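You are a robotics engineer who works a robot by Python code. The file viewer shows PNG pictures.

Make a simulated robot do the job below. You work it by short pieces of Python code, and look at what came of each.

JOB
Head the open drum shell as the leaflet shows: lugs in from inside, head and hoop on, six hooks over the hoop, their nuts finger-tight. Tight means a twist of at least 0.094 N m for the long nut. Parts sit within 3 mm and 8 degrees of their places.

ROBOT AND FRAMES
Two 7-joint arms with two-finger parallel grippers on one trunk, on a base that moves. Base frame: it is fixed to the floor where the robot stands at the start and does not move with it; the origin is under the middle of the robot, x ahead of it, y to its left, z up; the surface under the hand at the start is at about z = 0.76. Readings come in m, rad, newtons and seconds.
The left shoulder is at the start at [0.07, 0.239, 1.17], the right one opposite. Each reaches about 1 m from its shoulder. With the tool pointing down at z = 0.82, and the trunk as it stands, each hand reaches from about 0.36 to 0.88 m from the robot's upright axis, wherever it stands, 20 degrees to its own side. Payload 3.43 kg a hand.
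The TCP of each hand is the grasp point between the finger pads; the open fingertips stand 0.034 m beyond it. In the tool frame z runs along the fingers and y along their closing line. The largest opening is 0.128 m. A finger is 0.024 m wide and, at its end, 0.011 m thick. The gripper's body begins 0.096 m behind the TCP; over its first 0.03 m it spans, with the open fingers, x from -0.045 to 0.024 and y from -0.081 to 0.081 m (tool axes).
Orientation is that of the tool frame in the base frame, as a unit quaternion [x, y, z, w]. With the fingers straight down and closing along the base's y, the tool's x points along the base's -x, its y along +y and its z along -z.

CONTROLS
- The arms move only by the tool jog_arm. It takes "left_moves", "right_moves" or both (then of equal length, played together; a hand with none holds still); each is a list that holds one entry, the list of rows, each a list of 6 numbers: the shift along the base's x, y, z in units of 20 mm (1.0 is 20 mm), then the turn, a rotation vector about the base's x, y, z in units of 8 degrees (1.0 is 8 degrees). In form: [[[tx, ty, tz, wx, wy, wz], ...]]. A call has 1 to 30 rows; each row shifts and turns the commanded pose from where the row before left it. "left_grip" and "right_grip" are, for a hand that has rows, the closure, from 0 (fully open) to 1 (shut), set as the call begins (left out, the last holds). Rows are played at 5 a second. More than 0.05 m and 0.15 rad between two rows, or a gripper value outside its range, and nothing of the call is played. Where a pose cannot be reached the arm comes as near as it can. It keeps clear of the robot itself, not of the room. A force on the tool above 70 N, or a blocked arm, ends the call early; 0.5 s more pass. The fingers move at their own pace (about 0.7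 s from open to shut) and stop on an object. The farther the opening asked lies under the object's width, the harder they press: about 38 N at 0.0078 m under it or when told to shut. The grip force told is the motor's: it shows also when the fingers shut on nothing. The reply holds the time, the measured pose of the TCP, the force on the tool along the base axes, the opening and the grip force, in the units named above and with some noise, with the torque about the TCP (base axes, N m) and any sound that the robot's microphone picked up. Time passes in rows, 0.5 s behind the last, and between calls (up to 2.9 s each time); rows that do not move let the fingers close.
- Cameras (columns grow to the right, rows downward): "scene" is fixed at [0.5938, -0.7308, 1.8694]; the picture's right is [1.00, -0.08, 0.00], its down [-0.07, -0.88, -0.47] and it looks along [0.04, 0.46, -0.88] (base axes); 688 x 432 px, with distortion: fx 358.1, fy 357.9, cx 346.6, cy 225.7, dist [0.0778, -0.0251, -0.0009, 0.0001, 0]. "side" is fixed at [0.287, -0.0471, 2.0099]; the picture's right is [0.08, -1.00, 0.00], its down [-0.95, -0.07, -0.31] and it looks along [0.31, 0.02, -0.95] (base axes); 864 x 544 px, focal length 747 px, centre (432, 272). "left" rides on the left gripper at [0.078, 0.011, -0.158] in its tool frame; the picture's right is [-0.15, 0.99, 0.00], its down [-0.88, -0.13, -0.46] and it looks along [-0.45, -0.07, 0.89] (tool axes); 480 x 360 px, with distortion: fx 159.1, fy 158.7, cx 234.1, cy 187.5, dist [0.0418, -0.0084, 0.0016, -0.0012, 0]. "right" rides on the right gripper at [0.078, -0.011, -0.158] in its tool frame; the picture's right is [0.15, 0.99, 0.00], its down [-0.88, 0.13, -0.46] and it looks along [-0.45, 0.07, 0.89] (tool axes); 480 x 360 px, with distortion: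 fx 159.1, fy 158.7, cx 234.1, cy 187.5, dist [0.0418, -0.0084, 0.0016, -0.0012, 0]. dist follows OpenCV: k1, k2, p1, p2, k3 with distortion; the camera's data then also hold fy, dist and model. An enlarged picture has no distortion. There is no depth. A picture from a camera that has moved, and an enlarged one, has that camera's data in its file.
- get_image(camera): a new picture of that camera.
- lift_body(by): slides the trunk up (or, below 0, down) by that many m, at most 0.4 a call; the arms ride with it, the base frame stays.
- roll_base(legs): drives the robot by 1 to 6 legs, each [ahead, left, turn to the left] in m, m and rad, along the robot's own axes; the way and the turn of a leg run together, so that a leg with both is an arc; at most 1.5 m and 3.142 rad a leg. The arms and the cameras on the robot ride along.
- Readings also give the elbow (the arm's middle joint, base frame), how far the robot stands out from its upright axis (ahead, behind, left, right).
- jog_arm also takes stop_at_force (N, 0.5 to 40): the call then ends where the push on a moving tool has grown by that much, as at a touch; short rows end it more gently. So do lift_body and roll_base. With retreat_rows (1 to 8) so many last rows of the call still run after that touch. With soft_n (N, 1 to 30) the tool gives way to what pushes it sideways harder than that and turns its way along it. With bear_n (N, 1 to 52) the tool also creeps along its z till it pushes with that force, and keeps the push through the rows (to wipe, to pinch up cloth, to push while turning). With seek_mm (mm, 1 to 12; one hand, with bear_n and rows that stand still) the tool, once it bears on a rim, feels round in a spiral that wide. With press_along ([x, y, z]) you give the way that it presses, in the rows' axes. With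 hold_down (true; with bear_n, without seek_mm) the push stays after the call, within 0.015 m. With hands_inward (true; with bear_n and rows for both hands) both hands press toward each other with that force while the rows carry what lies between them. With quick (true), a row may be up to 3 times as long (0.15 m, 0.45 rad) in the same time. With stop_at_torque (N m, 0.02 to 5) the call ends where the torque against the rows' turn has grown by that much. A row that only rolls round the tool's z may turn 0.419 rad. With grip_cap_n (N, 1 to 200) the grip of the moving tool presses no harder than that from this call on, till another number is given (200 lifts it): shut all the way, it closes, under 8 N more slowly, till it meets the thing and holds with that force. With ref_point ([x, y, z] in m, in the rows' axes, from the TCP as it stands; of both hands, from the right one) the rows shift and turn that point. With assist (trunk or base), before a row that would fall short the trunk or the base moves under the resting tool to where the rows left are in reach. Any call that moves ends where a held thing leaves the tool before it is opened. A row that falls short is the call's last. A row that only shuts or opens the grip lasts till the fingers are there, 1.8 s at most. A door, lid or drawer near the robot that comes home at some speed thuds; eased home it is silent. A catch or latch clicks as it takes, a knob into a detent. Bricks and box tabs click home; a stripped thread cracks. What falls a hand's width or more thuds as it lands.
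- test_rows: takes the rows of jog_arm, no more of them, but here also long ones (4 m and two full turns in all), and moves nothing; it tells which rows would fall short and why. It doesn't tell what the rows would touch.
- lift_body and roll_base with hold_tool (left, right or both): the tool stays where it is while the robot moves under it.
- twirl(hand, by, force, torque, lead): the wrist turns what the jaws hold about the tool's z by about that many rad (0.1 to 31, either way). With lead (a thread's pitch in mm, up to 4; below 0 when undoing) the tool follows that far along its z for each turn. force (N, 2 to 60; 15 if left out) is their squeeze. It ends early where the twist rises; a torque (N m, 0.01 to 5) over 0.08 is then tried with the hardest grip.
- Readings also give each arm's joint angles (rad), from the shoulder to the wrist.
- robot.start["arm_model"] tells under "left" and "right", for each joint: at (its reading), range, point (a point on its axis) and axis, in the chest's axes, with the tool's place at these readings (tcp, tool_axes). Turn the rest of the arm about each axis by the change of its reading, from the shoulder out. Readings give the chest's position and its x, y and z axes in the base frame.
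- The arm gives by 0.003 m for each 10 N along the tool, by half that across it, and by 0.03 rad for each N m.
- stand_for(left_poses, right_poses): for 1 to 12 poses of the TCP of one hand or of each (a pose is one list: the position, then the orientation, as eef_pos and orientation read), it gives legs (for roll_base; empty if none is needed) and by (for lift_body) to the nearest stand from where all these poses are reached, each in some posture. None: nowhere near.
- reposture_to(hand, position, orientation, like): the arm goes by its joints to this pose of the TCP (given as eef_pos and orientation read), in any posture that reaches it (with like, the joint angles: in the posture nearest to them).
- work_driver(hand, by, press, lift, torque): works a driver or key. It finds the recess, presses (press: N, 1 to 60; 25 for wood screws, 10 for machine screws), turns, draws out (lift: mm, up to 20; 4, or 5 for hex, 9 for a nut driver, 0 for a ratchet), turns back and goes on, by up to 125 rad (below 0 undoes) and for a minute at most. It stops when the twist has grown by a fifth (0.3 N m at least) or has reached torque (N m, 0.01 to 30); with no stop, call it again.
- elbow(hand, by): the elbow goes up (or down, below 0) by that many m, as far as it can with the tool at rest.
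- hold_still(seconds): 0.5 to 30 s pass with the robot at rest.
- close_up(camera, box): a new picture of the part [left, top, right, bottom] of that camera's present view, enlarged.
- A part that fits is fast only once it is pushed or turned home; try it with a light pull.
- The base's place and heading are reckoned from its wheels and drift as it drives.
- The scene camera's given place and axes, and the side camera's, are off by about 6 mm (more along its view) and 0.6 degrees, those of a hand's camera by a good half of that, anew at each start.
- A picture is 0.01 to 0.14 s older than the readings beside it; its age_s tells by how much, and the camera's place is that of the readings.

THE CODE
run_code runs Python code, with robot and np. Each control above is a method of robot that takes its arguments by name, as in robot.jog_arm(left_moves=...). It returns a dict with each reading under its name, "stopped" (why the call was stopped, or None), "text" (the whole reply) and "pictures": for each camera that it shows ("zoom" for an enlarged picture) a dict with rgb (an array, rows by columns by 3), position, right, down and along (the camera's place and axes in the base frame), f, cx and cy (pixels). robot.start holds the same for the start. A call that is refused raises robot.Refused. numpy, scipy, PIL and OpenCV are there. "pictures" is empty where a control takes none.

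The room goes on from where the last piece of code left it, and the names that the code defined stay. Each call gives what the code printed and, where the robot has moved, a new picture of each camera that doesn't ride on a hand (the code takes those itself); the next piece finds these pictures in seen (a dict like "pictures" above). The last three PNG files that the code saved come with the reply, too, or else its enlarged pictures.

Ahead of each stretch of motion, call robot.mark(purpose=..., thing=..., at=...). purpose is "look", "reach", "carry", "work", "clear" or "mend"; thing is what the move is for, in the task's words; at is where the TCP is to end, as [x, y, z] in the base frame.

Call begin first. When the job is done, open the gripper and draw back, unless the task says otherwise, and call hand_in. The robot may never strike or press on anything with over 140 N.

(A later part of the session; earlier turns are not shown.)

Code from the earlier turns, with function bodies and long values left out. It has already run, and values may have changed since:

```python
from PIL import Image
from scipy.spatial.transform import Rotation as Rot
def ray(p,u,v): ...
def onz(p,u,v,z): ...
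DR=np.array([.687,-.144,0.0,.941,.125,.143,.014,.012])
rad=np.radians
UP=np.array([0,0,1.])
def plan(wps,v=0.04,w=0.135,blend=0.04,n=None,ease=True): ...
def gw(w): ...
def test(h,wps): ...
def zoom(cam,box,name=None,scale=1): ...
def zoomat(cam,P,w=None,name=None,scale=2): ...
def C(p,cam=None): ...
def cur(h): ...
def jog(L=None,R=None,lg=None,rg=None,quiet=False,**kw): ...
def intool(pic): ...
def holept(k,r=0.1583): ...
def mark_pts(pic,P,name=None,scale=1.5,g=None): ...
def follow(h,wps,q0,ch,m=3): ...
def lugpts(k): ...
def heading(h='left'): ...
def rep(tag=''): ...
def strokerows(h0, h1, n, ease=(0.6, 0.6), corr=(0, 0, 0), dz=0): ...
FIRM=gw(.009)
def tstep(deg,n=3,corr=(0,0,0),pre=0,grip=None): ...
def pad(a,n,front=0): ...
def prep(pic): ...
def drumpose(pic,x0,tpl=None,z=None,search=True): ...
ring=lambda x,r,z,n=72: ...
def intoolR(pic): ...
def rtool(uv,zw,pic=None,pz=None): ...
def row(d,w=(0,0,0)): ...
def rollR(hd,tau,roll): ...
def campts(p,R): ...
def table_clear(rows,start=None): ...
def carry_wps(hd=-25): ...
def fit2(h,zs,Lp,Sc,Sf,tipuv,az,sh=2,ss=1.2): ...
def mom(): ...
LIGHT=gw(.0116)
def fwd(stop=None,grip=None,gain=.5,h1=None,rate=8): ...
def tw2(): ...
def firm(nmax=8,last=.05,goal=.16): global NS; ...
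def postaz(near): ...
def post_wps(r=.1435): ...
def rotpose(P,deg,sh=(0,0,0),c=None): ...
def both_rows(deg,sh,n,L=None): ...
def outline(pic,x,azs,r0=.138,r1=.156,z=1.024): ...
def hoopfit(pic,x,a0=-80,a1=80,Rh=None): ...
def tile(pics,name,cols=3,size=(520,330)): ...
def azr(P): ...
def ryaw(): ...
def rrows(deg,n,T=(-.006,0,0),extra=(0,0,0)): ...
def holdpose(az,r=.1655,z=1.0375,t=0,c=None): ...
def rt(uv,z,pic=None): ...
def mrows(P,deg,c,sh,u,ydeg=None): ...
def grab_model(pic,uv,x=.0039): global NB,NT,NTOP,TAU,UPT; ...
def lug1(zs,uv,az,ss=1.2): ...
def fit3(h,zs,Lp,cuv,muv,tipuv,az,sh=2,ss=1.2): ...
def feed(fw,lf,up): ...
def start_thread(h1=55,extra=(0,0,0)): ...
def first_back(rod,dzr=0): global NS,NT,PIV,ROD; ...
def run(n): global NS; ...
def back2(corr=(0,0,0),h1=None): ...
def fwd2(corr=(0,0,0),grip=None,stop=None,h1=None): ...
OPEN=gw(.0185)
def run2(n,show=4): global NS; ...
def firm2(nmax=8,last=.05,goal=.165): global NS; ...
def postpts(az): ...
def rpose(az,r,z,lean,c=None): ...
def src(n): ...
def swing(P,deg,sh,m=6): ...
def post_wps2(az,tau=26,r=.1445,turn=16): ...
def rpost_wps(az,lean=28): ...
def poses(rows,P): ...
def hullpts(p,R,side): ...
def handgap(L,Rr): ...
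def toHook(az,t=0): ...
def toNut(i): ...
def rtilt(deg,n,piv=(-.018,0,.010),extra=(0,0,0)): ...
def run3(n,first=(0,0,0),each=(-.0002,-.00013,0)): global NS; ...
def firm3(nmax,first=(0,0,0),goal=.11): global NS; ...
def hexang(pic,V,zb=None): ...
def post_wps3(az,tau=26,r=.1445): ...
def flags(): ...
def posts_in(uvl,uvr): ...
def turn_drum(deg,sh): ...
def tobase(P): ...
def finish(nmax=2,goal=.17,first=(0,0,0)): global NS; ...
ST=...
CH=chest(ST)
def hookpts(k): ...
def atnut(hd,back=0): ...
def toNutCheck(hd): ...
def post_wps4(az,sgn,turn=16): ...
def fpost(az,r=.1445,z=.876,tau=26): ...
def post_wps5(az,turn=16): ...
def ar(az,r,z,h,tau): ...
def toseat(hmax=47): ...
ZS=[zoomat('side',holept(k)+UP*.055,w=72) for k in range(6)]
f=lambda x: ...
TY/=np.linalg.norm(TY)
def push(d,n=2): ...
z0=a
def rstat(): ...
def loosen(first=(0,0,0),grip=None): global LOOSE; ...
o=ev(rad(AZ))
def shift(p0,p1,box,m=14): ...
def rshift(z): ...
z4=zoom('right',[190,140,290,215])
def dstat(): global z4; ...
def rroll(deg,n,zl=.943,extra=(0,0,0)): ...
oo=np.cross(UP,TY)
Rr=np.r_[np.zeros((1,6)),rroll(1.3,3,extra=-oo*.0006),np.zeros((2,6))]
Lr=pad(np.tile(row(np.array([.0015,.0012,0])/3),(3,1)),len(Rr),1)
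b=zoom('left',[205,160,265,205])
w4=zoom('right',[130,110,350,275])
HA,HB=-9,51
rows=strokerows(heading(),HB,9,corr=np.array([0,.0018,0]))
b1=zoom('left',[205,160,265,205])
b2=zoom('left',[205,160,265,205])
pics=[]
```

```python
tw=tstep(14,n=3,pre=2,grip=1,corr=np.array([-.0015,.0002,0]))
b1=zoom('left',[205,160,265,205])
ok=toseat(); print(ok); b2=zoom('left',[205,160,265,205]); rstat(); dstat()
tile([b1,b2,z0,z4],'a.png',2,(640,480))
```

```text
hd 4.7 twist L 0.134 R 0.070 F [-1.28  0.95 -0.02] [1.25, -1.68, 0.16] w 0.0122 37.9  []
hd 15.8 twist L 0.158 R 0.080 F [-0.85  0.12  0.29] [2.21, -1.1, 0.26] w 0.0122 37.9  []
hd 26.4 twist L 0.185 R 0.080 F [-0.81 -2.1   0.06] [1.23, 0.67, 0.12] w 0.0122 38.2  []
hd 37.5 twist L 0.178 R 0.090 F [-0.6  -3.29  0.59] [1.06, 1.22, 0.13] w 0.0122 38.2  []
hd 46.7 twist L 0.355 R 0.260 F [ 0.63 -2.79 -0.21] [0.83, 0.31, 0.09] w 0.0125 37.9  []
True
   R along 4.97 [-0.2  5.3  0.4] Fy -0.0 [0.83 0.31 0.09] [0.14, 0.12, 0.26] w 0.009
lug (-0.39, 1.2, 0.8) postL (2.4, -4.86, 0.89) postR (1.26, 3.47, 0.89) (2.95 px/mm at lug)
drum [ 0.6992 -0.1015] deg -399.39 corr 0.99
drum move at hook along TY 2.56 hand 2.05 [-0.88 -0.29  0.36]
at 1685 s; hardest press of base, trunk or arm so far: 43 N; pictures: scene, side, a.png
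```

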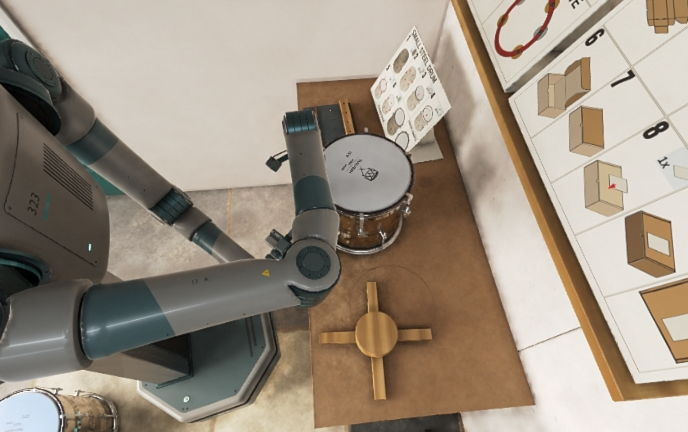

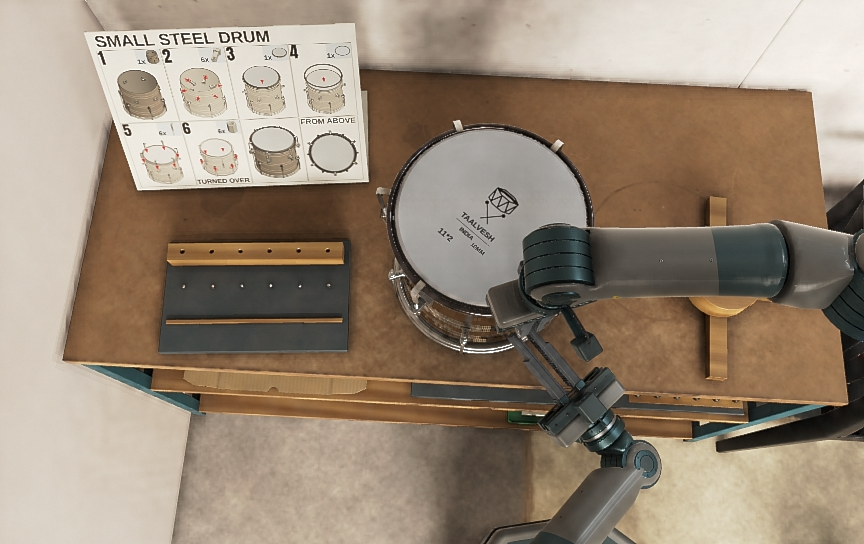

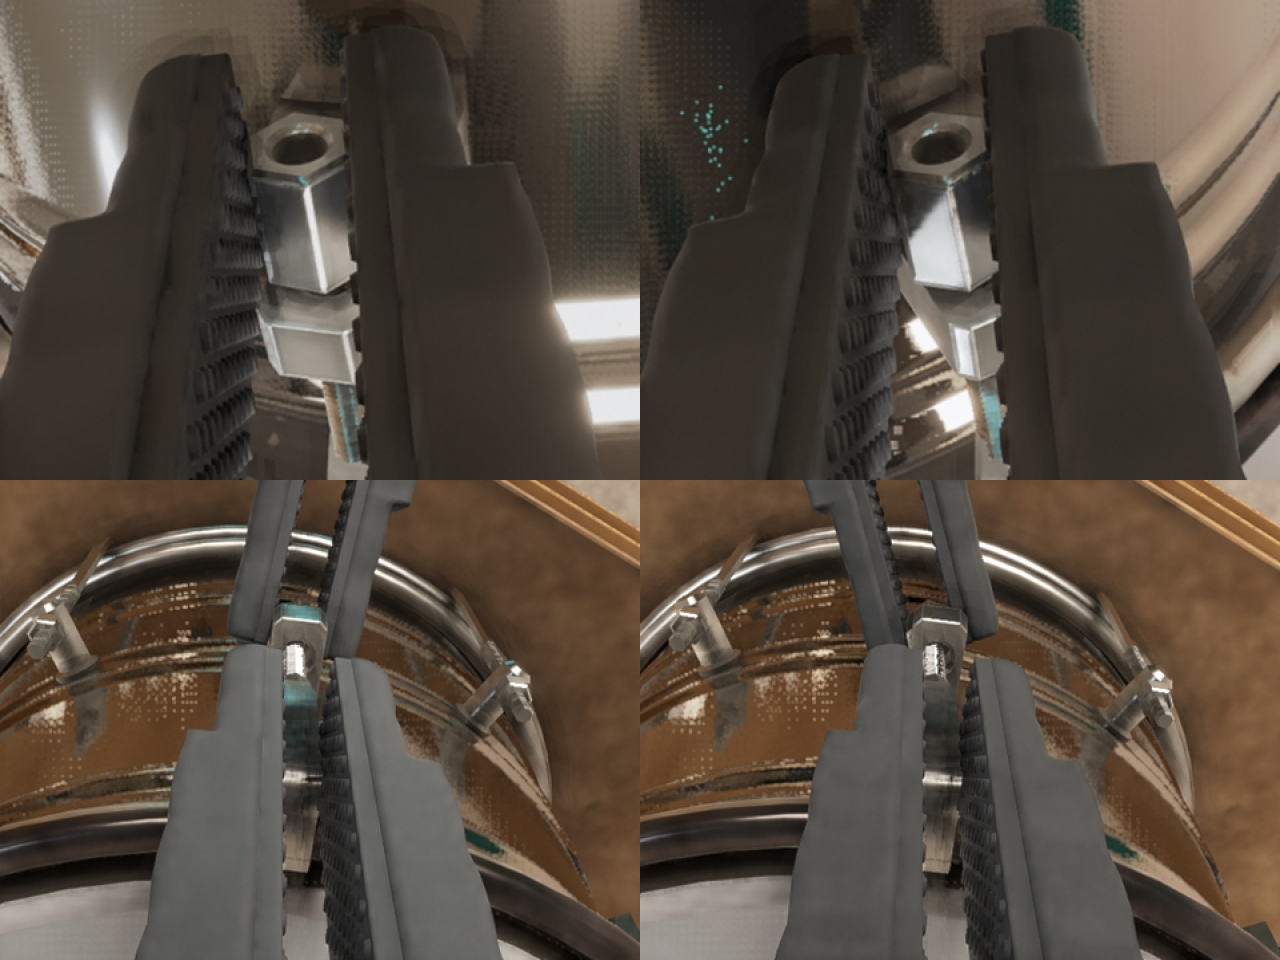

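```python
import linecache
ks=[k for k in linecache.cache if not k.endswith('.py')]; print(len(ks),ks[-5:])
for k in ('zs3','zs4','zp'):
    try: print(k,globals()[k]['st'].get('clock')); drumpose(globals()[k],DR,search=False)
    except Exception as e: print(e)
```

```text
371 ['code366', 'code367', 'code368', 'code369', 'code370']
zs3 1614.1
drum [ 0.6995 -0.1038] deg -398.67 corr 0.97
zs4 753.7
drum [ 0.6979 -0.1045] deg -397.38 corr nan
zp 941.3
drum [ 0.6979 -0.1045] deg -397.38 corr nan
at 1685 s; hardest press of base, trunk or arm so far: 43 N; pictures: none, as the robot has not moved
```

```python
DR[:3]=[0.6976,-0.1022,rad(-398.10)]
azL=postaz(175); azR=postaz(235); print(azL,azR)
DEG,SH=-63,(0,-.002,0)
W=post_wps5(azL); S=swing(W[-1],DEG,SH); tl=test('left',W+S); print(tl[:300])
w,o_=follow('left',W+S,ST['left_joint angles'],CH)
for q,e,el in o_[:4]+o_[5::2]: print('  ',q.round(2),round(e,4),el.round(3))
rowsL=plan([cur('left')]+W[:3],w=.12,v=.03); print(len(rowsL),table_clear(rowsL)); print(table_clear(plan([W[-1]]+S),start=W[-1]))
WR=rpost_wps(azR); WR[2]=rpose(azR+.8,.178,.895,28); WR[3]=rpose(azR,.1525,.865,28); tr=test('right',WR+swing(WR[-1],DEG,SH)); print(tr[:400])
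rowsR=plan([cur('right')]+WR[:3],v=.03,w=.11,blend=.02); n=max(len(rowsL)+2,len(rowsR)+8); print(n,handgap(pad(rowsL,n,2),pad(rowsR,n,n-len(rowsR))))
print([float(np.hypot(*(hullpts(*P_,'left')[:,:2]-DR[:2]).T).min().round(3)) for P_ in poses(rowsL,cur('left'))])
print(robot.test_rows(left_moves=[pad(rowsL,n,2).tolist()],right_moves=[pad(rowsR,n,n-len(rowsR)).tolist()])['text'][:300])
```

```text
171.39999999999998 231.39999999999998
left hand would fall short: row 10 (row 10: the arm is stretched; short by 0.004 m and 0.017 rad; the last pose is in reach with the trunk moved by -0.15 m; with assist the robot looks for a place from which the rows are in reach)
   [ 0.11  0.17 -1.09  1.4   1.42  1.44 -1.26] 0.0 [ 0.085 -0.081  0.966]
   [ 0.05  0.53 -1.05  1.87  1.89  1.03 -1.45] 0.0001 [0.027 0.059 1.007]
   [ 0.27  0.88 -1.14  2.    2.59  0.68 -1.73] 0.0 [0.056 0.187 1.107]
   [ 0.34  0.83 -1.16  1.94  2.65  0.67 -1.76] 0.0002 [0.083 0.178 1.1  ]
   [ 0.5   0.96 -1.2   1.7   2.67  0.03 -1.76] 0.0 [0.097 0.221 1.158]
   [ 0.7   0.87 -1.24  1.24  2.63 -0.65 -1.82] 0.0 [0.163 0.21  1.169]
   [ 0.99  0.4  -1.3   0.11  2.55 -1.53 -2.14] 0.0115 [0.316 0.105 1.171]
13 [0.058 0.074 0.095 0.115 0.132 0.145 0.157 0.167 0.175 0.175 0.174 0.172 0.171]
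[0.156 0.153 0.136 0.104 0.089 0.085 0.085 0.085 0.085 0.085]
every row is in reach
18 [0.068 0.068 0.069 0.069 0.071 0.073 0.078 0.084 0.09  0.089 0.086 0.092 0.104 0.116 0.121 0.118 0.119 0.121]
[0.144, 0.156, 0.172, 0.178, 0.178, 0.178, 0.179, 0.178, 0.176, 0.175, 0.174, 0.175, 0.175]
every row is in reach
at 1685 s; hardest press of base, trunk or arm so far: 43 N; pictures: scene, side
```

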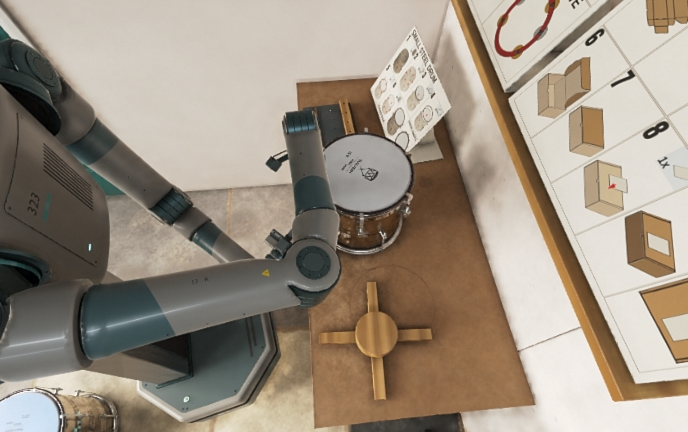

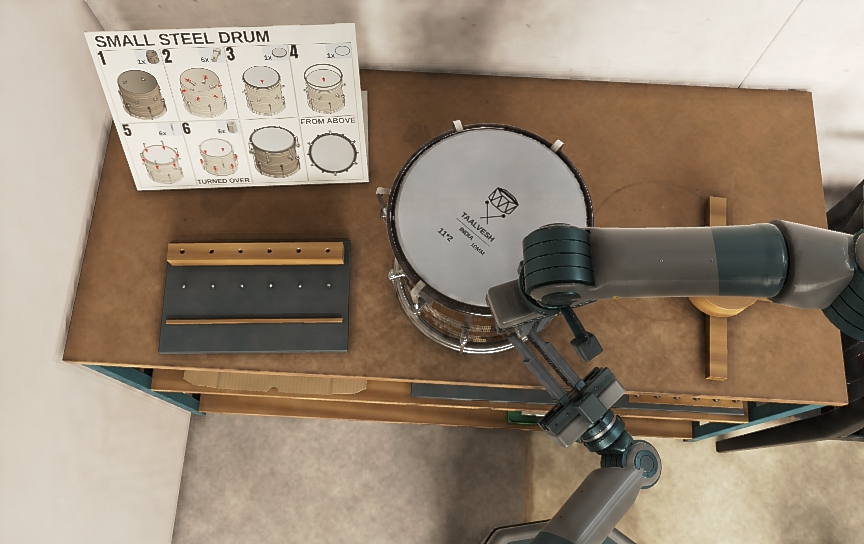

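```python
import re
cnt=0
for k in ks:
    s=''.join(linecache.cache[k][2])
    for l in s.split('\n'):
        if re.search(r'(^|[ ;])(DR|DC|DRUM|D0|DR0)(\[:[23]\])?=',l) and cnt<10: print(k,l[:200]); cnt+=1
S0=robot.start['pictures']['side']; Image.fromarray(np.asarray(S0['rgb']).astype(np.uint8)).save('a.png')
for DEG,SH in((-60,(0,0,0)),(-61,(-.003,-.002,0)),(-62,(-.004,-.004,0))):
    print(DEG,SH,test('left',W+swing(W[-1],DEG,SH))[:120])
```

```text
code11 DR=np.array([.687,-.144,0.0,.941,.125,.143,.014,.012]) # cx cy th0 zs ri ro W H
code11     DR=s.x[24:32]; print('DR',DR,np.degrees(DR[2]))
code12 DC=np.array([DR[0],DR[1],0])
code20     DR=s.x[24:32]; print('DR',DR,np.degrees(DR[2]),'ODO',ODO)
code42 DR0=np.array([0.6852,-0.1439,0.00945]); ZB['cam']='scene'
code43 DR[:3]=drumtrack(False)
code44 DR[:3]=drumtrack(False)
code46 DR[:3]=drumtrack(False)
code51 DR[:3]=drumtrack(False)
code57 DR[:3]=[0.686,-0.1438,0.0071]
-60 (0, 0, 0) every row is in reach
-61 (-0.003, -0.002, 0) every row is in reach
-62 (-0.004, -0.004, 0) every row is in reach
at 1685 s; hardest press of base, trunk or arm so far: 43 N; pictures: scene, side, a.png
```

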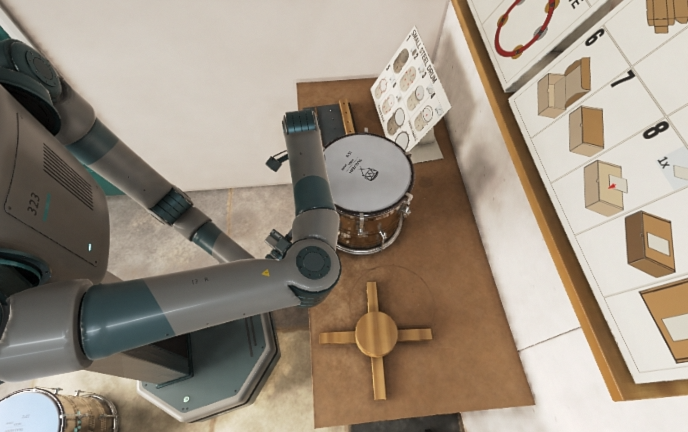

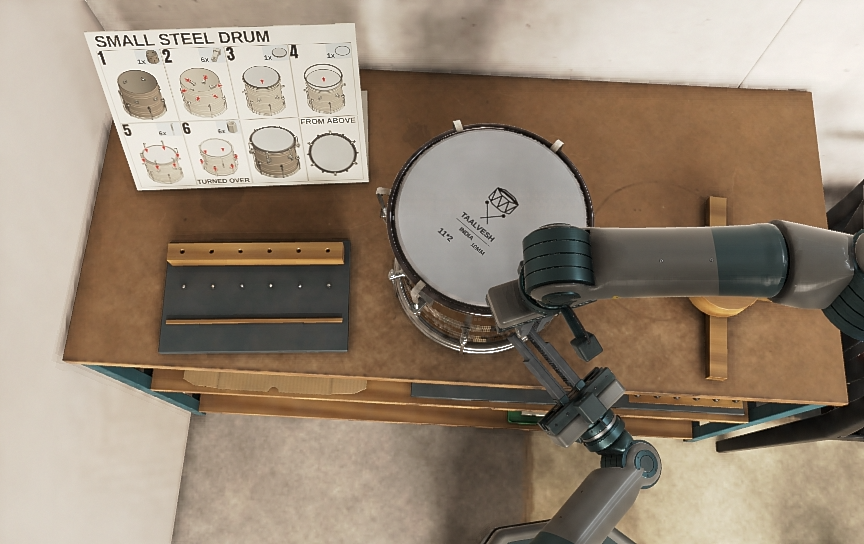

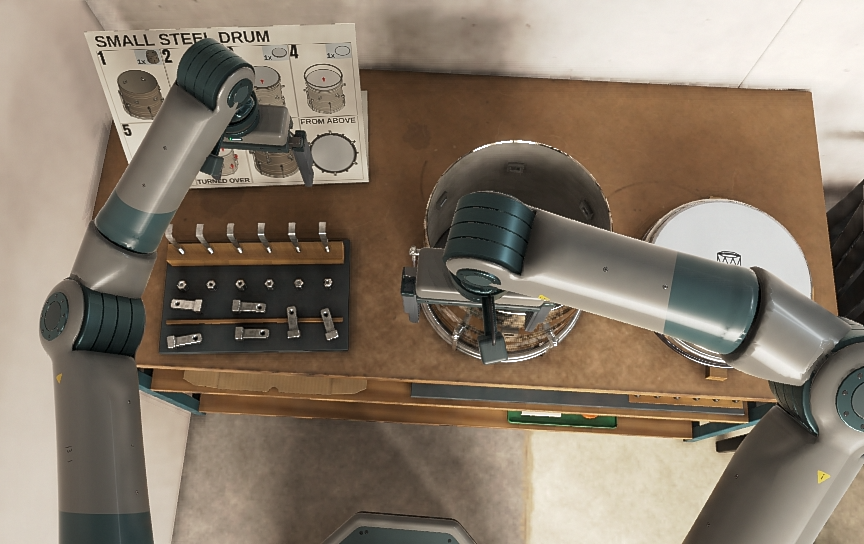

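```python
DEG,SH=-62,(-.004,-.004,0)
robot.mark(purpose='reach',thing='drum shell',at=W[2][0].tolist())
jog(pad(rowsL,n,2),pad(rowsR,n,n-len(rowsR)),lg=gw(.025),rg=gw(.03),quiet=True); print(flags())
for h,T in(('left',W[2]),('right',WR[2])): p,R=cur(h); print(h,(p-T[0]).round(4),np.degrees(Rot.from_matrix(R@T[1].T).as_rotvec()).round(1),ST[h+'_ft_force'],ST[h+'_joint angles'])
zl=zoom('left',[180,130,290,212],'a.png',2); zr=zoom('right',[190,125,300,207],'b.png',2)
zs=zoomat('side',holept(4)+UP*.055,w=72)
tile([mark_pts(zs,np.r_[lugpts(4),hookpts(4)],None,1),mark_pts(ZS[4],np.zeros((1,3)),None,1)],'c.png',2,(864,544))
```

```text
(None, [])
left [-0.0003  0.0013 -0.0009] [ 0.4 -0.1  0.8] [0.8, -0.8, 0.4] [0.283, 0.871, -1.168, 2.016, 2.569, 0.723, -1.719]
right [-0.0025 -0.0002  0.0002] [ 0.1 -0.3 -0.4] [-1.0, 0.3, 0.6] [1.136, 0.442, -1.733, 1.876, -2.478, 1.07, -2.161]
at 1690 s; hardest press of base, trunk or arm so far: 43 N; pictures: scene, side, a.png, b.png, c.png
```

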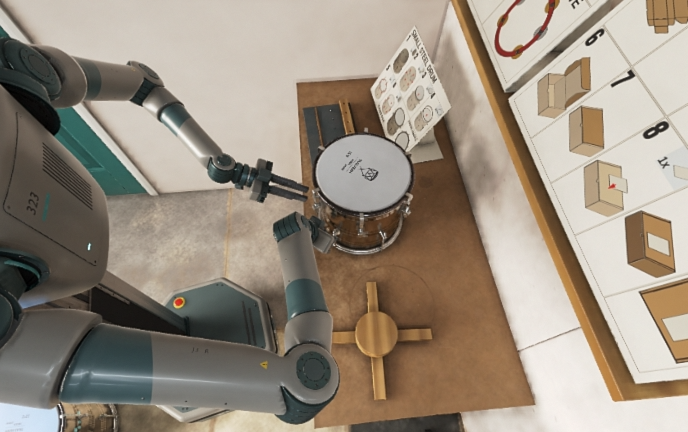

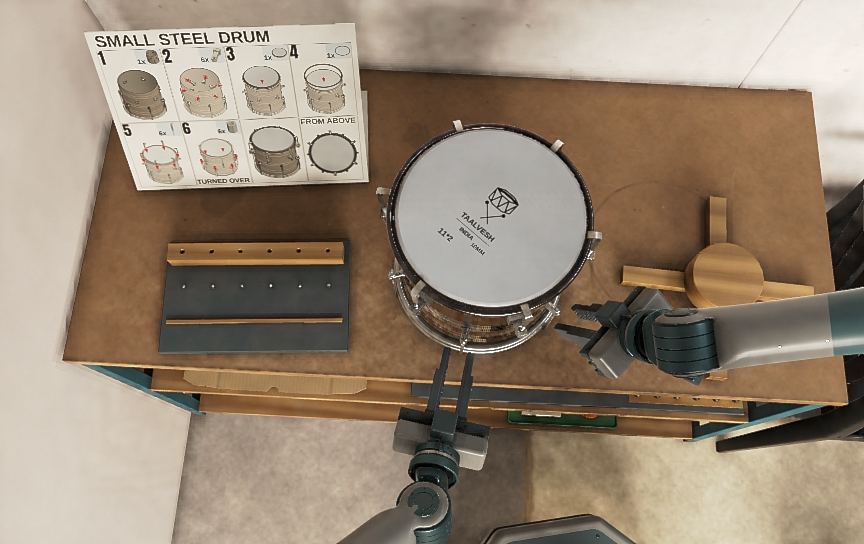

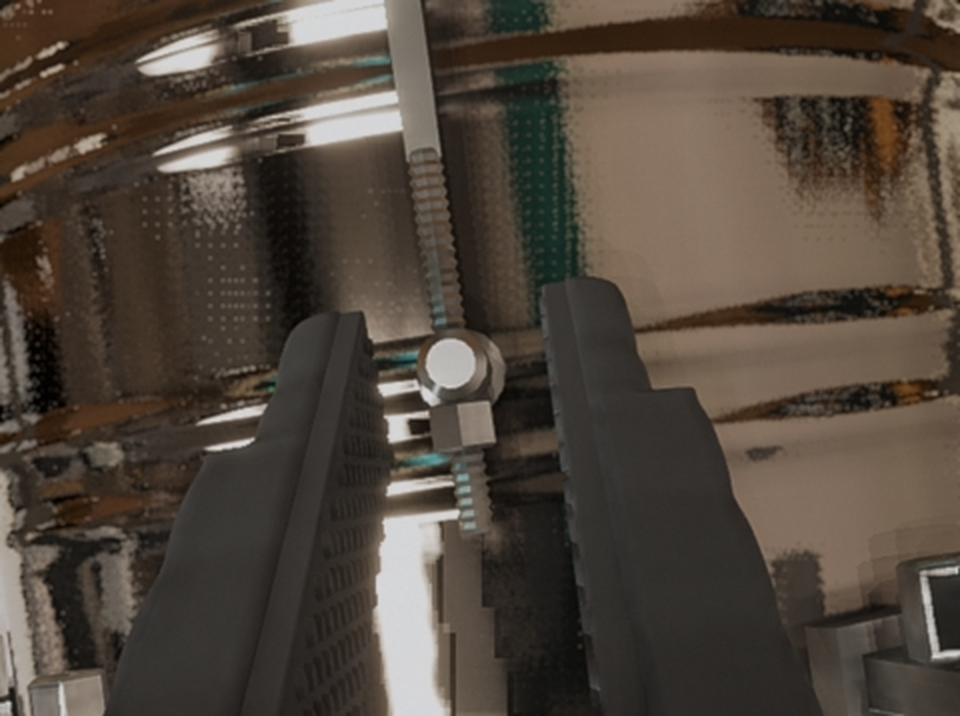

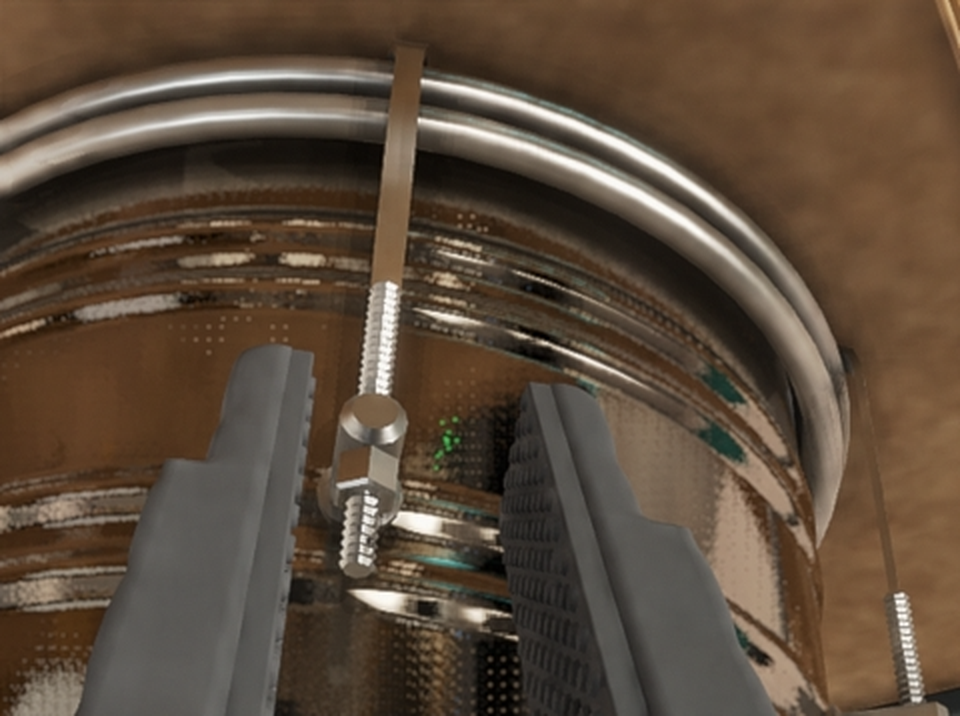

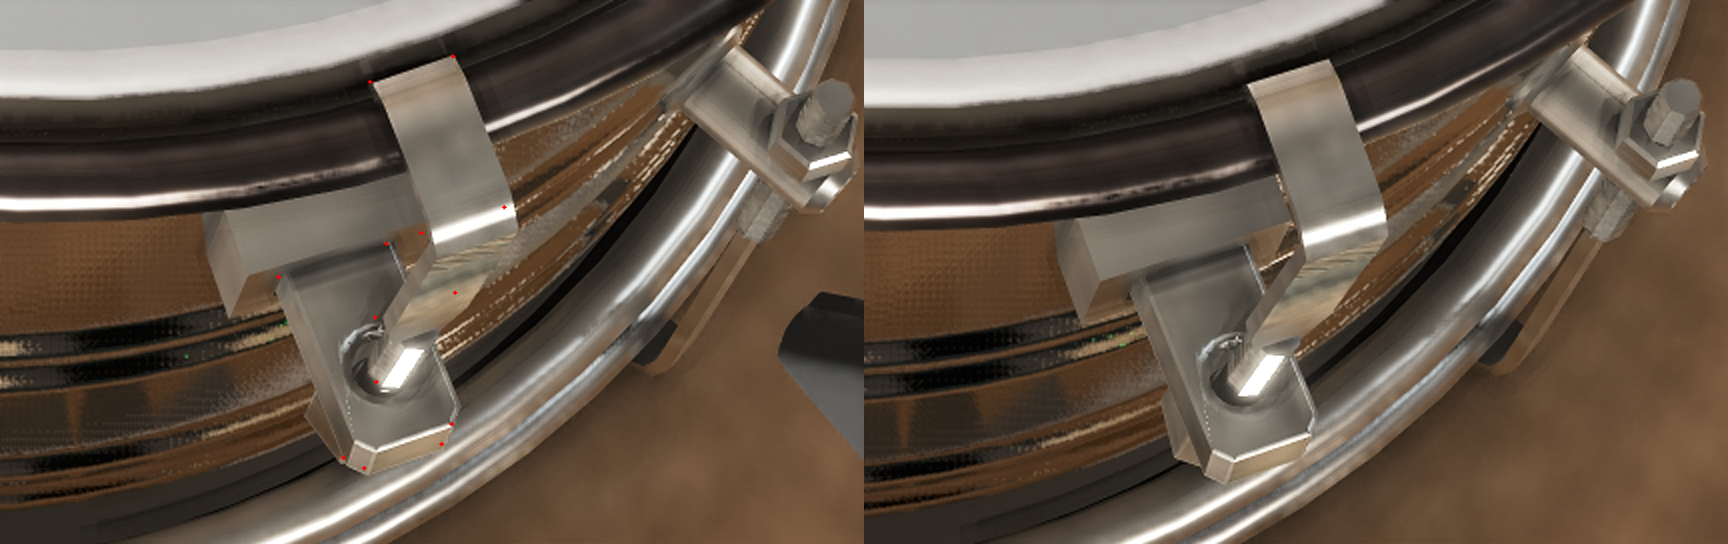

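```python
pl,Rl=cur('left'); pr,Rr=cur('right')
o,d=ray(intool(zl),453/2,364/2); TL=o+d*(.046-o[2])/d[2]; Wd=pl+Rl@TL; print((TL*1000).round(1),Wd.round(4),np.hypot(*(Wd-DR[:3])[:2]).round(4))
o,d=ray(intoolR(zr),372/2,428/2); TR=o+d*(.876-(pr+Rr@o)[2])/(Rr@d)[2]; print((TR*1000).round(1))
dl=W[3][0]-pl; dl+=Rl[:,1]*(TL[1]-dl@Rl[:,1]); dr=WR[3][0]-pr; dr+=Rr[:,1]*(TR[1]-dr@Rr[:,1]); print(dl.round(4),dr.round(4))
assert abs(TL[1])<.004 and abs(TR[1])<.0075 and abs(Wd[2]-.876)<.006
z5a=zoomat('side',holept(5)+UP*.055,w=72)
robot.mark(purpose='reach',thing='drum shell',at=(pl+dl).tolist())
jog([row(dl*f) for f in(.3,.4,.3)],[row(dr*f) for f in(.3,.4,.3)],quiet=True); print(ST['left_ft_force'],ST['right_ft_force'],flags())
if np.linalg.norm(ST['left_ft_force'])<3 and np.linalg.norm(ST['right_ft_force'])<3:
    jog(np.zeros((2,6)),np.zeros((2,6)),lg=1,rg=1,quiet=True)
for h in('left','right'): print(h,cur(h)[0].round(4),ST.get(h+'_mean force'),ST[h+'_ft_torque'],ST[h+'_gripper_width'],ST[h+'_gripper_force'])
tile([zoom('left',[180,130,290,212]),zoom('right',[190,125,300,207])],'c.png',2,(640,480))
if .010<ST['left_gripper_width']<.0118 and .010<ST['right_gripper_width']<.0118 and np.linalg.norm(ST['left_mean force'])<4:
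    turn_drum(DEG,SH)
    zs3=zoom('side',[390,100,650,380],'b.png',1.3); xl=drumpose(zs3,DR[:3]+[SH[0],SH[1],rad(DEG)]); xh=hoopfit(zs3,xl-[.002,-.002,0],-120,120)
    if abs(np.degrees(xl[2]-DR[2]))>30:
        DR[:3]=[xh[0]+.001,xh[1]-.001,xl[2]+rad(1.2)]; AZ=(np.degrees(DR[2])+300)%360; print(AZ,DR[:3])
        zs=zoomat('side',holept(5)+UP*.055,w=72); im=mark_pts(zs,np.r_[lugpts(5),hookpts(5)],'a.png',1.2)
```

```text
[-2.9 -1.8 46. ] [ 0.5331 -0.0772  0.8745] 0.1664
[-9.8 -3.  61.1]
[ 0.0334 -0.0064 -0.0011] [ 0.0192  0.0195 -0.0302]
[0.0, -1.0, -0.1] [0.9, 0.4, 0.4] (None, [])
left [ 0.525  -0.0774  0.8919] [-1.74, -0.03, 0.77] [-0.14, -0.24, -0.12] 0.0107 38.2
right [ 0.5936 -0.2327  0.8951] [1.28, -1.41, 0.19] [-0.12, -0.08, -0.02] 0.0106 38.1
every row is in reach
(None, [])
left [0.6341 0.0607 0.8913] [-9.5, -5.1, 6.8] [-0.38, 0.07, 0.15] 0.0108 [0.901, 0.496, -1.058, 0.372, 2.36, -1.424, -2.035]
right [ 0.5315 -0.0739  0.8943] [5.7, 3.5, 0.6] [0.14, -0.08, 0.47] 0.0106 [1.011, -0.244, -1.674, 1.208, -2.564, 1.597, -1.201]
-70.01517987138922 -9.709406996805669
drum [ 0.702  -0.0993] deg -460.61 corr 0.97
hoop [ 0.6946 -0.1012  0.1478] 97 rms 0.00035
200.59340246109633 [ 0.6956 -0.1022 -8.0182]
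at 1700 s; hardest press of base, trunk or arm so far: 43 N; pictures: scene, side, c.png, b.png, a.png
```

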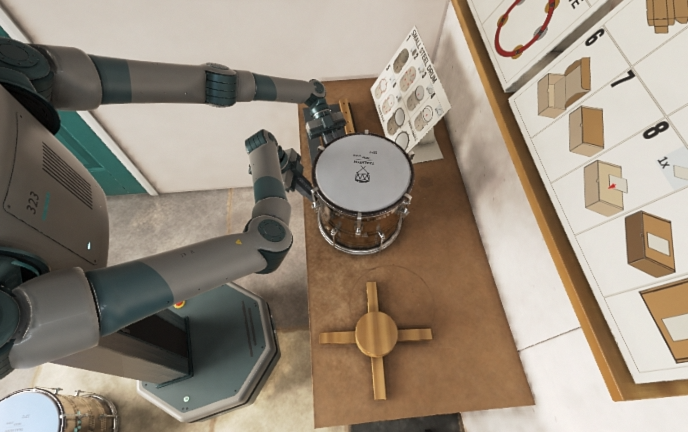

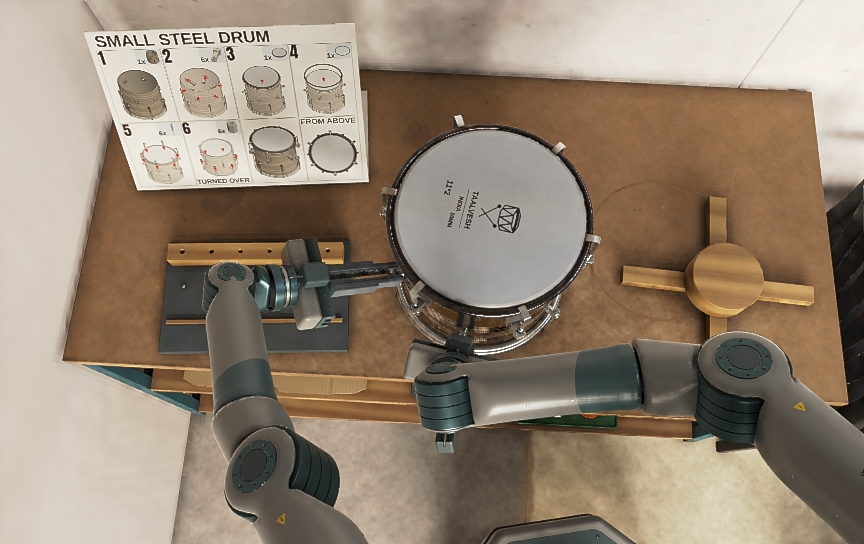

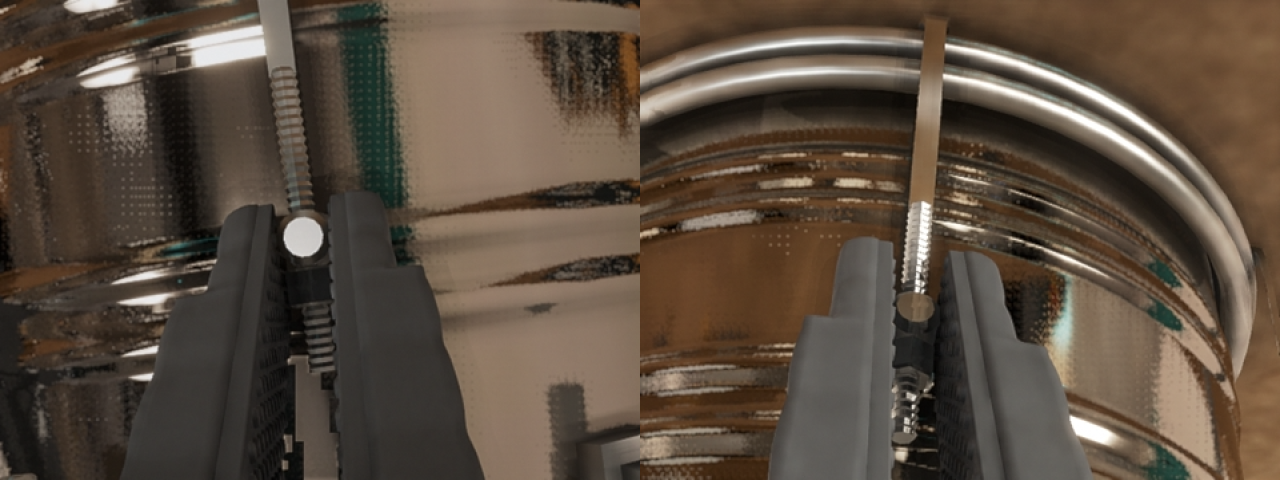

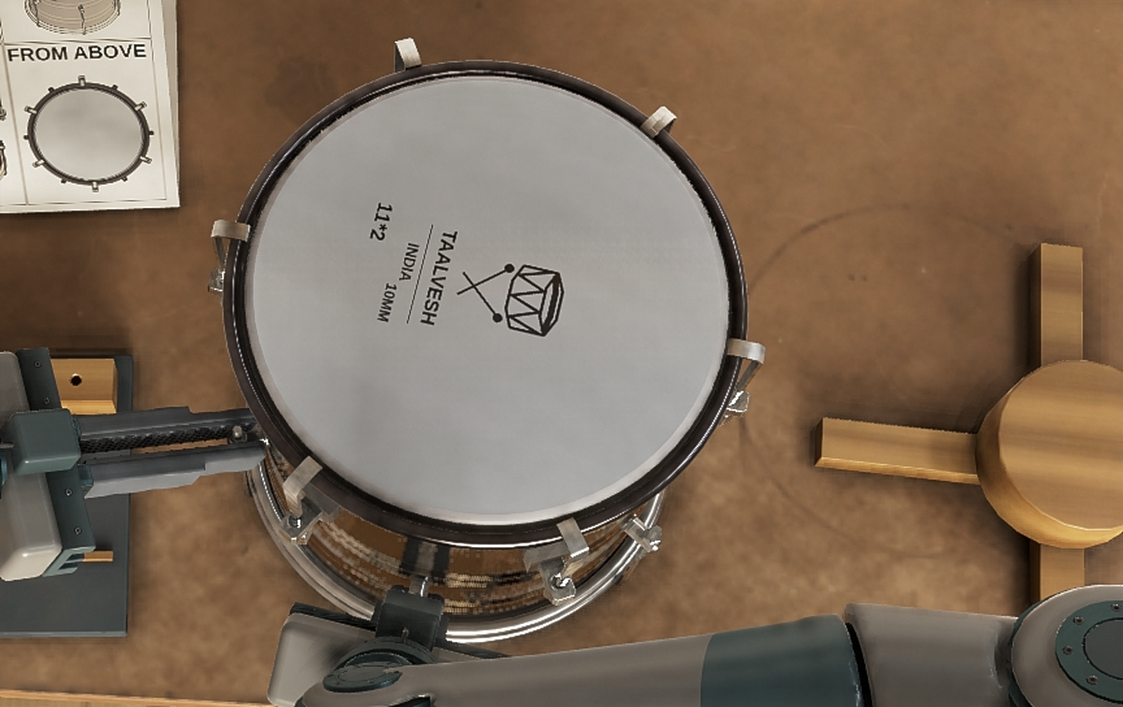

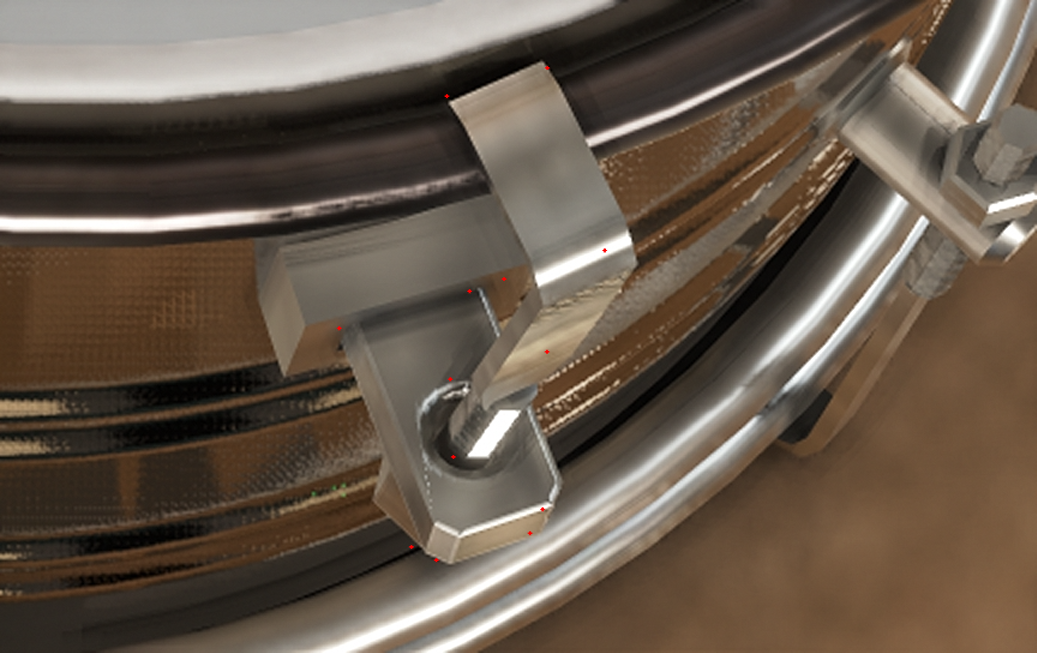

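```python
z5b=zs
H0=lug1(zs,(500,520),AZ); 
Hc=onz(C(zs),470/1.2,435/1.2,.9457); print(H0.round(4),Hc.round(4),holept(5).round(4))
H0=Hc
NT=np.array([0,0,.0240]); ROD=np.r_[H0[:2]+[-.003,-.0003],0.9205]; AX=H0*[1,1,0]
p,R=cur('left'); b=p-R[:,2]*.045+UP*.004
WL=[(b,R,.015),ar(132,.192,.889,-48,-27),ar(153,.192,.889,-27,-27),ar(176,.195,.895,-4,-24),atnut(8,.045),atnut(8,.018)]
WR=toHook(AZ,t=.005); WR[-1]=holdpose(AZ,r=.163,t=.005)
tl=test('left',WL+[atnut(8),atnut(25),atnut(47)]); tr=test('right',WR); print(tl[:400],tr[:200])
w,o_=follow('left',WL+[atnut(8),atnut(25)],ST['left_joint angles'],CH)
for q,e,el in o_: print('  ',q.round(2),round(e,4),el.round(3))
rowsL=plan([cur('left')]+WL,v=.028,w=.12,blend=.03); rowsR=plan([cur('right')]+WR,v=.025,w=.10,blend=.02); n=max(len(rowsL),len(rowsR))+1
print(robot.test_rows(left_moves=[np.r_[rowsL,plan([WL[-1],atnut(8),atnut(20)],n=4)].tolist()])['text'][:300])
g=handgap(pad(rowsL,n,1),pad(rowsR,n,1)); tc=table_clear(rowsL); print(n,len(rowsR),tc,g)
print([float(np.hypot(*(hullpts(*P_,'left')[:,:2]-DR[:2]).T).min().round(3)) for P_ in poses(rowsL,cur('left'))])
print(WR[-1][0],ROD)
```

```text
[ 0.5521 -0.1642  0.9457] [ 0.5499 -0.1595  0.9457] [ 0.5475 -0.1579  0.9459]
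every row is in reach every row is in reach
   [ 0.97  0.48 -1.07  0.17  2.35 -1.56 -2.11] 0.0018 [0.32  0.109 1.18 ]
   [ 0.83  0.47 -0.82  0.11  2.33 -1.49 -2.11] 0.1028 [0.291 0.103 1.14 ]
   [ 0.63  0.38 -0.26  0.11  2.13 -1.39 -2.21] 0.1997 [0.254 0.075 1.086]
   [ 0.37  0.06  0.6   0.11  2.06 -1.3  -2.8 ] 0.2677 [ 0.2   -0.05   1.003]
   [ 0.37 -0.18  1.53  0.11  1.49 -1.76 -2.92] 0.1646 [ 0.195 -0.141  0.992]
   [ 0.4  -0.18  1.53  0.11  1.48 -1.71 -2.92] 0.1571 [ 0.21  -0.137  0.998]
   [ 0.43 -0.18  1.53  0.11  1.47 -1.67 -2.92] 0.1517 [ 0.219 -0.134  1.003]
   [ 0.42 -0.24  1.72  0.11  1.54 -1.71 -2.92] 0.1833 [ 0.217 -0.163  1.003]
every row is in reach
22 13 [0.087 0.097 0.105 0.104 0.103 0.104 0.115 0.135 0.151 0.173 0.181 0.19  0.195 0.191 0.185 0.178 0.171 0.156 0.137 0.12  0.111] [0.09  0.097 0.112 0.117 0.111 0.111 0.116 0.124 0.117 0.112 0.108 0.108 0.102 0.097 0.093 0.088 0.085 0.083 0.076 0.072 0.069 0.069]
[0.149, 0.166, 0.18, 0.18, 0.183, 0.185, 0.185, 0.185, 0.186, 0.186, 0.186, 0.188, 0.189, 0.188, 0.187, 0.187, 0.187, 0.186, 0.184, 0.17, 0.161]
[ 0.5418 -0.1612  1.0375] [ 0.5469 -0.1598  0.9205]
at 1700 s; hardest press of base, trunk or arm so far: 43 N; pictures: scene, side
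```

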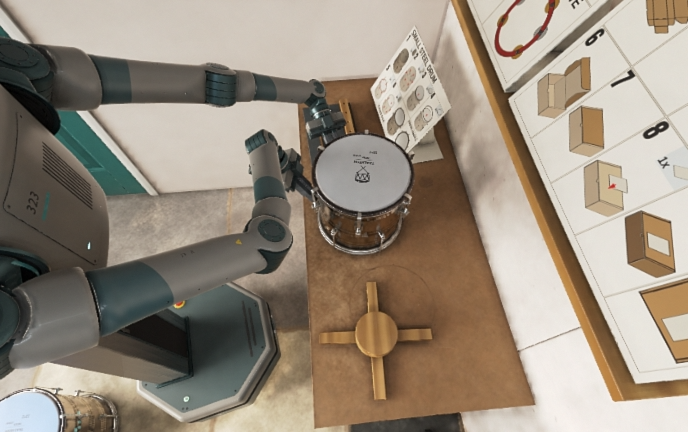

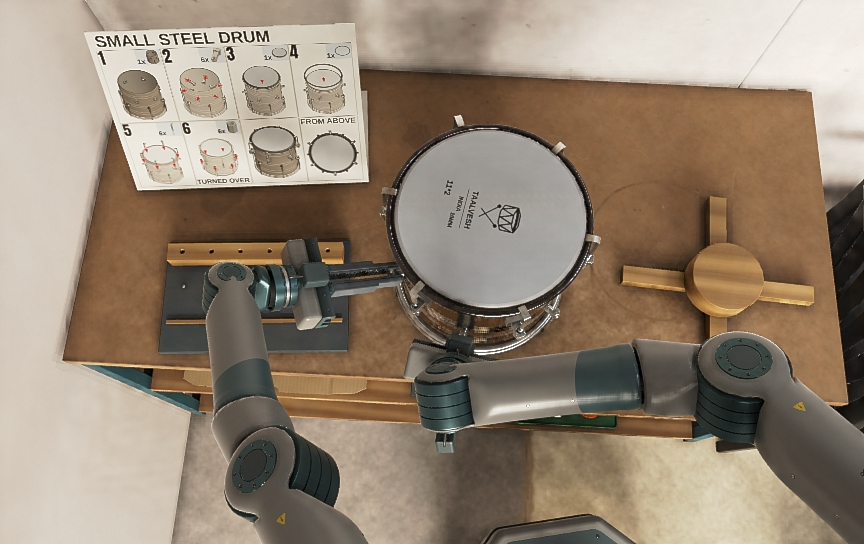

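```python
print(lug1(z5b,(460,535),AZ).round(4))
ROD=np.array([0.5476,-0.1602,0.9205])
p,R=cur('left'); tip=p+R[:,2]*.034; Q=Rot.from_rotvec(UP*rad(5)).as_matrix(); Rb=Q@R; b=tip-R[:,2]*.038+UP*.002-Rb[:,2]*.034
WL=[(b,Rb,.012),ar(132,.192,.889,-48,-27),ar(153,.192,.889,-27,-27),ar(176,.195,.895,-4,-24),atnut(8,.045),atnut(8,.018)]
w,o_=follow('left',WL+[atnut(8),atnut(25)],ST['left_joint angles'],CH)
for q,e,el in o_: print('  ',q.round(2),round(e,4),el.round(3))
rowsL=plan([cur('left')]+WL,v=.028,w=.12,blend=.03); n=max(len(rowsL),len(rowsR))+1
tl=robot.test_rows(left_moves=[np.r_[rowsL,plan([WL[-1],atnut(8),atnut(20)],n=4)].tolist()])['text'][:300]; print(tl)
g=handgap(pad(rowsL,n,1),pad(rowsR,n,1)); tc=table_clear(rowsL); print(n,len(rowsR),tc.min(),g.min())
rr=[float(np.hypot(*(hullpts(*P_,'left')[:,:2]-DR[:2]).T).min().round(3)) for P_ in poses(rowsL,cur('left'))]; print(rr)
print([ ((P_[0]+P_[1][:,2]*.034-tip)@R[:,1]*1000).round(1) for P_ in poses(rowsL,cur('left'))][:5])
```

```text
[ 0.5502 -0.1602  0.9457]
   [ 0.85  0.63 -1.03  0.57  2.39 -1.32 -1.94] 0.0 [0.259 0.153 1.162]
   [ 0.52  0.95 -0.98  1.37  2.42 -0.65 -1.66] 0.0 [0.104 0.226 1.164]
   [ 0.47  1.07 -1.26  1.84  2.38  0.15 -1.44] 0.0 [0.064 0.245 1.187]
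   [ 0.39  0.88 -1.37  2.09  2.47  0.93 -1.56] 0.0003 [0.08  0.196 1.116]
   [ 0.2   0.46 -1.32  1.58  1.46  1.29 -1.07] 0.0 [0.081 0.045 1.001]
   [ 0.24  0.44 -1.31  1.54  1.48  1.26 -1.05] 0.0001 [0.098 0.041 1.002]
   [ 0.26  0.43 -1.3   1.5   1.5   1.24 -1.03] 0.0 [0.11  0.038 1.003]
   [ 0.21  0.26 -1.2   1.41  1.53  1.42 -1.2 ] 0.0 [ 0.114 -0.033  0.98 ]
every row is in reach
21 13 0.087 0.069
[0.149, 0.165, 0.174, 0.179, 0.184, 0.185, 0.185, 0.186, 0.186, 0.186, 0.188, 0.189, 0.188, 0.187, 0.187, 0.187, 0.185, 0.183, 0.169, 0.16]
[np.float64(-0.0), np.float64(-0.2), np.float64(-18.7), np.float64(-42.5), np.float64(-66.1)]
at 1700 s; hardest press of base, trunk or arm so far: 43 N; pictures: scene, side
```

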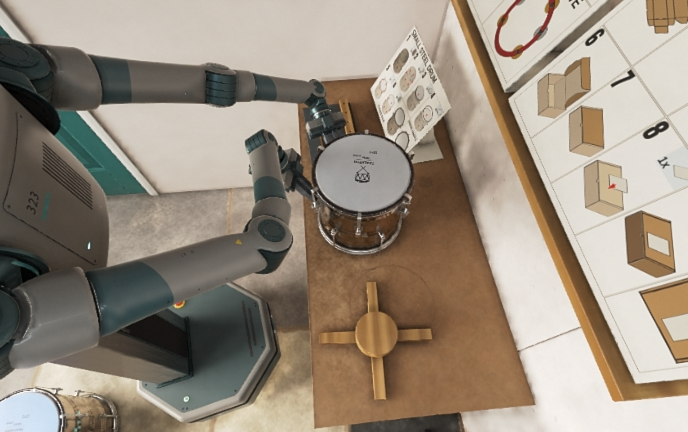

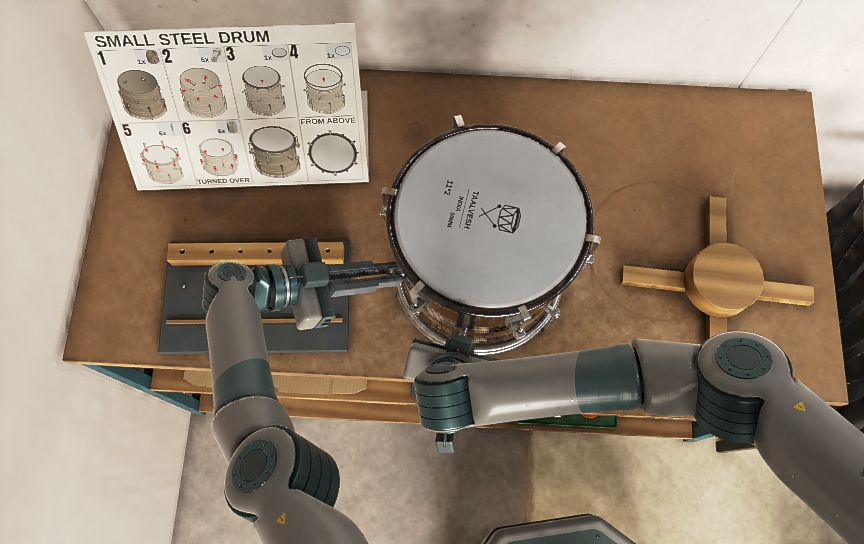

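```python
r0=plan([cur('left'),(b,Rb)],n=3,ease=False)
r1=plan([(b,Rb)]+WL[1:],v=.028,w=.12,blend=.03)
rowsL=np.r_[r0,r1]; n=len(rowsL)+2
tl=robot.test_rows(left_moves=[np.r_[rowsL,plan([WL[-1],atnut(8),atnut(20)],n=4)].tolist()])['text'][:300]; print(tl,n)
g=handgap(pad(rowsL,n,2),pad(rowsR,n,2)); tc=table_clear(rowsL); print(tc.min(),g.min())
print([float(np.hypot(*(hullpts(*P_,'left')[:,:2]-DR[:2]).T).min().round(3)) for P_ in poses(rowsL,cur('left'))])
assert 'short' not in tl and g.min()>.055 and tc.min()>.03 and n<=30
robot.mark(purpose='mend',thing='hook 5 and its nut',at=atnut(8)[0].tolist())
jog(pad(rowsL,n,2),pad(rowsR,n,2),lg=gw(.0195),rg=gw(.028),quiet=True); print(flags())
for h,T in(('left',WL[-1]),('right',WR[-1])): p,R=cur(h); print(h,(p-T[0]).round(4),np.degrees(Rot.from_matrix(R@T[1].T).as_rotvec()).round(1),ST[h+'_ft_force'],ST[h+'_joint angles'])
zr=zoom('right',[190,140,290,215],'a.png',2); zl=zoom('left',[205,155,265,200],'b.png',2)
zs=zoomat('side',np.r_[DR[:2],1.02],w=250); x=drumpose(zs,xl,search=False)
```

```text
every row is in reach 24
0.088 0.069
[0.152, 0.162, 0.173, 0.173, 0.176, 0.181, 0.185, 0.185, 0.185, 0.186, 0.186, 0.186, 0.188, 0.189, 0.188, 0.187, 0.187, 0.186, 0.185, 0.183, 0.169, 0.16]
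(None, [])
left [ 0.0002 -0.0009 -0.0002] [0.6 0.9 0.3] [-0.2, 0.2, 0.2] [0.284, 0.454, -1.398, 1.553, 1.543, 1.319, -1.086]
right [-0.0022 -0.0004 -0.0009] [-0.7  0.1 -0.3] [-0.8, 0.4, -0.1] [1.248, 0.054, -1.449, 1.529, -1.901, 1.667, -1.829]
drum [ 0.702  -0.0993] deg -460.67 corr 0.99
at 1706 s; hardest press of base, trunk or arm so far: 43 N; pictures: scene, side, a.png, b.png
```

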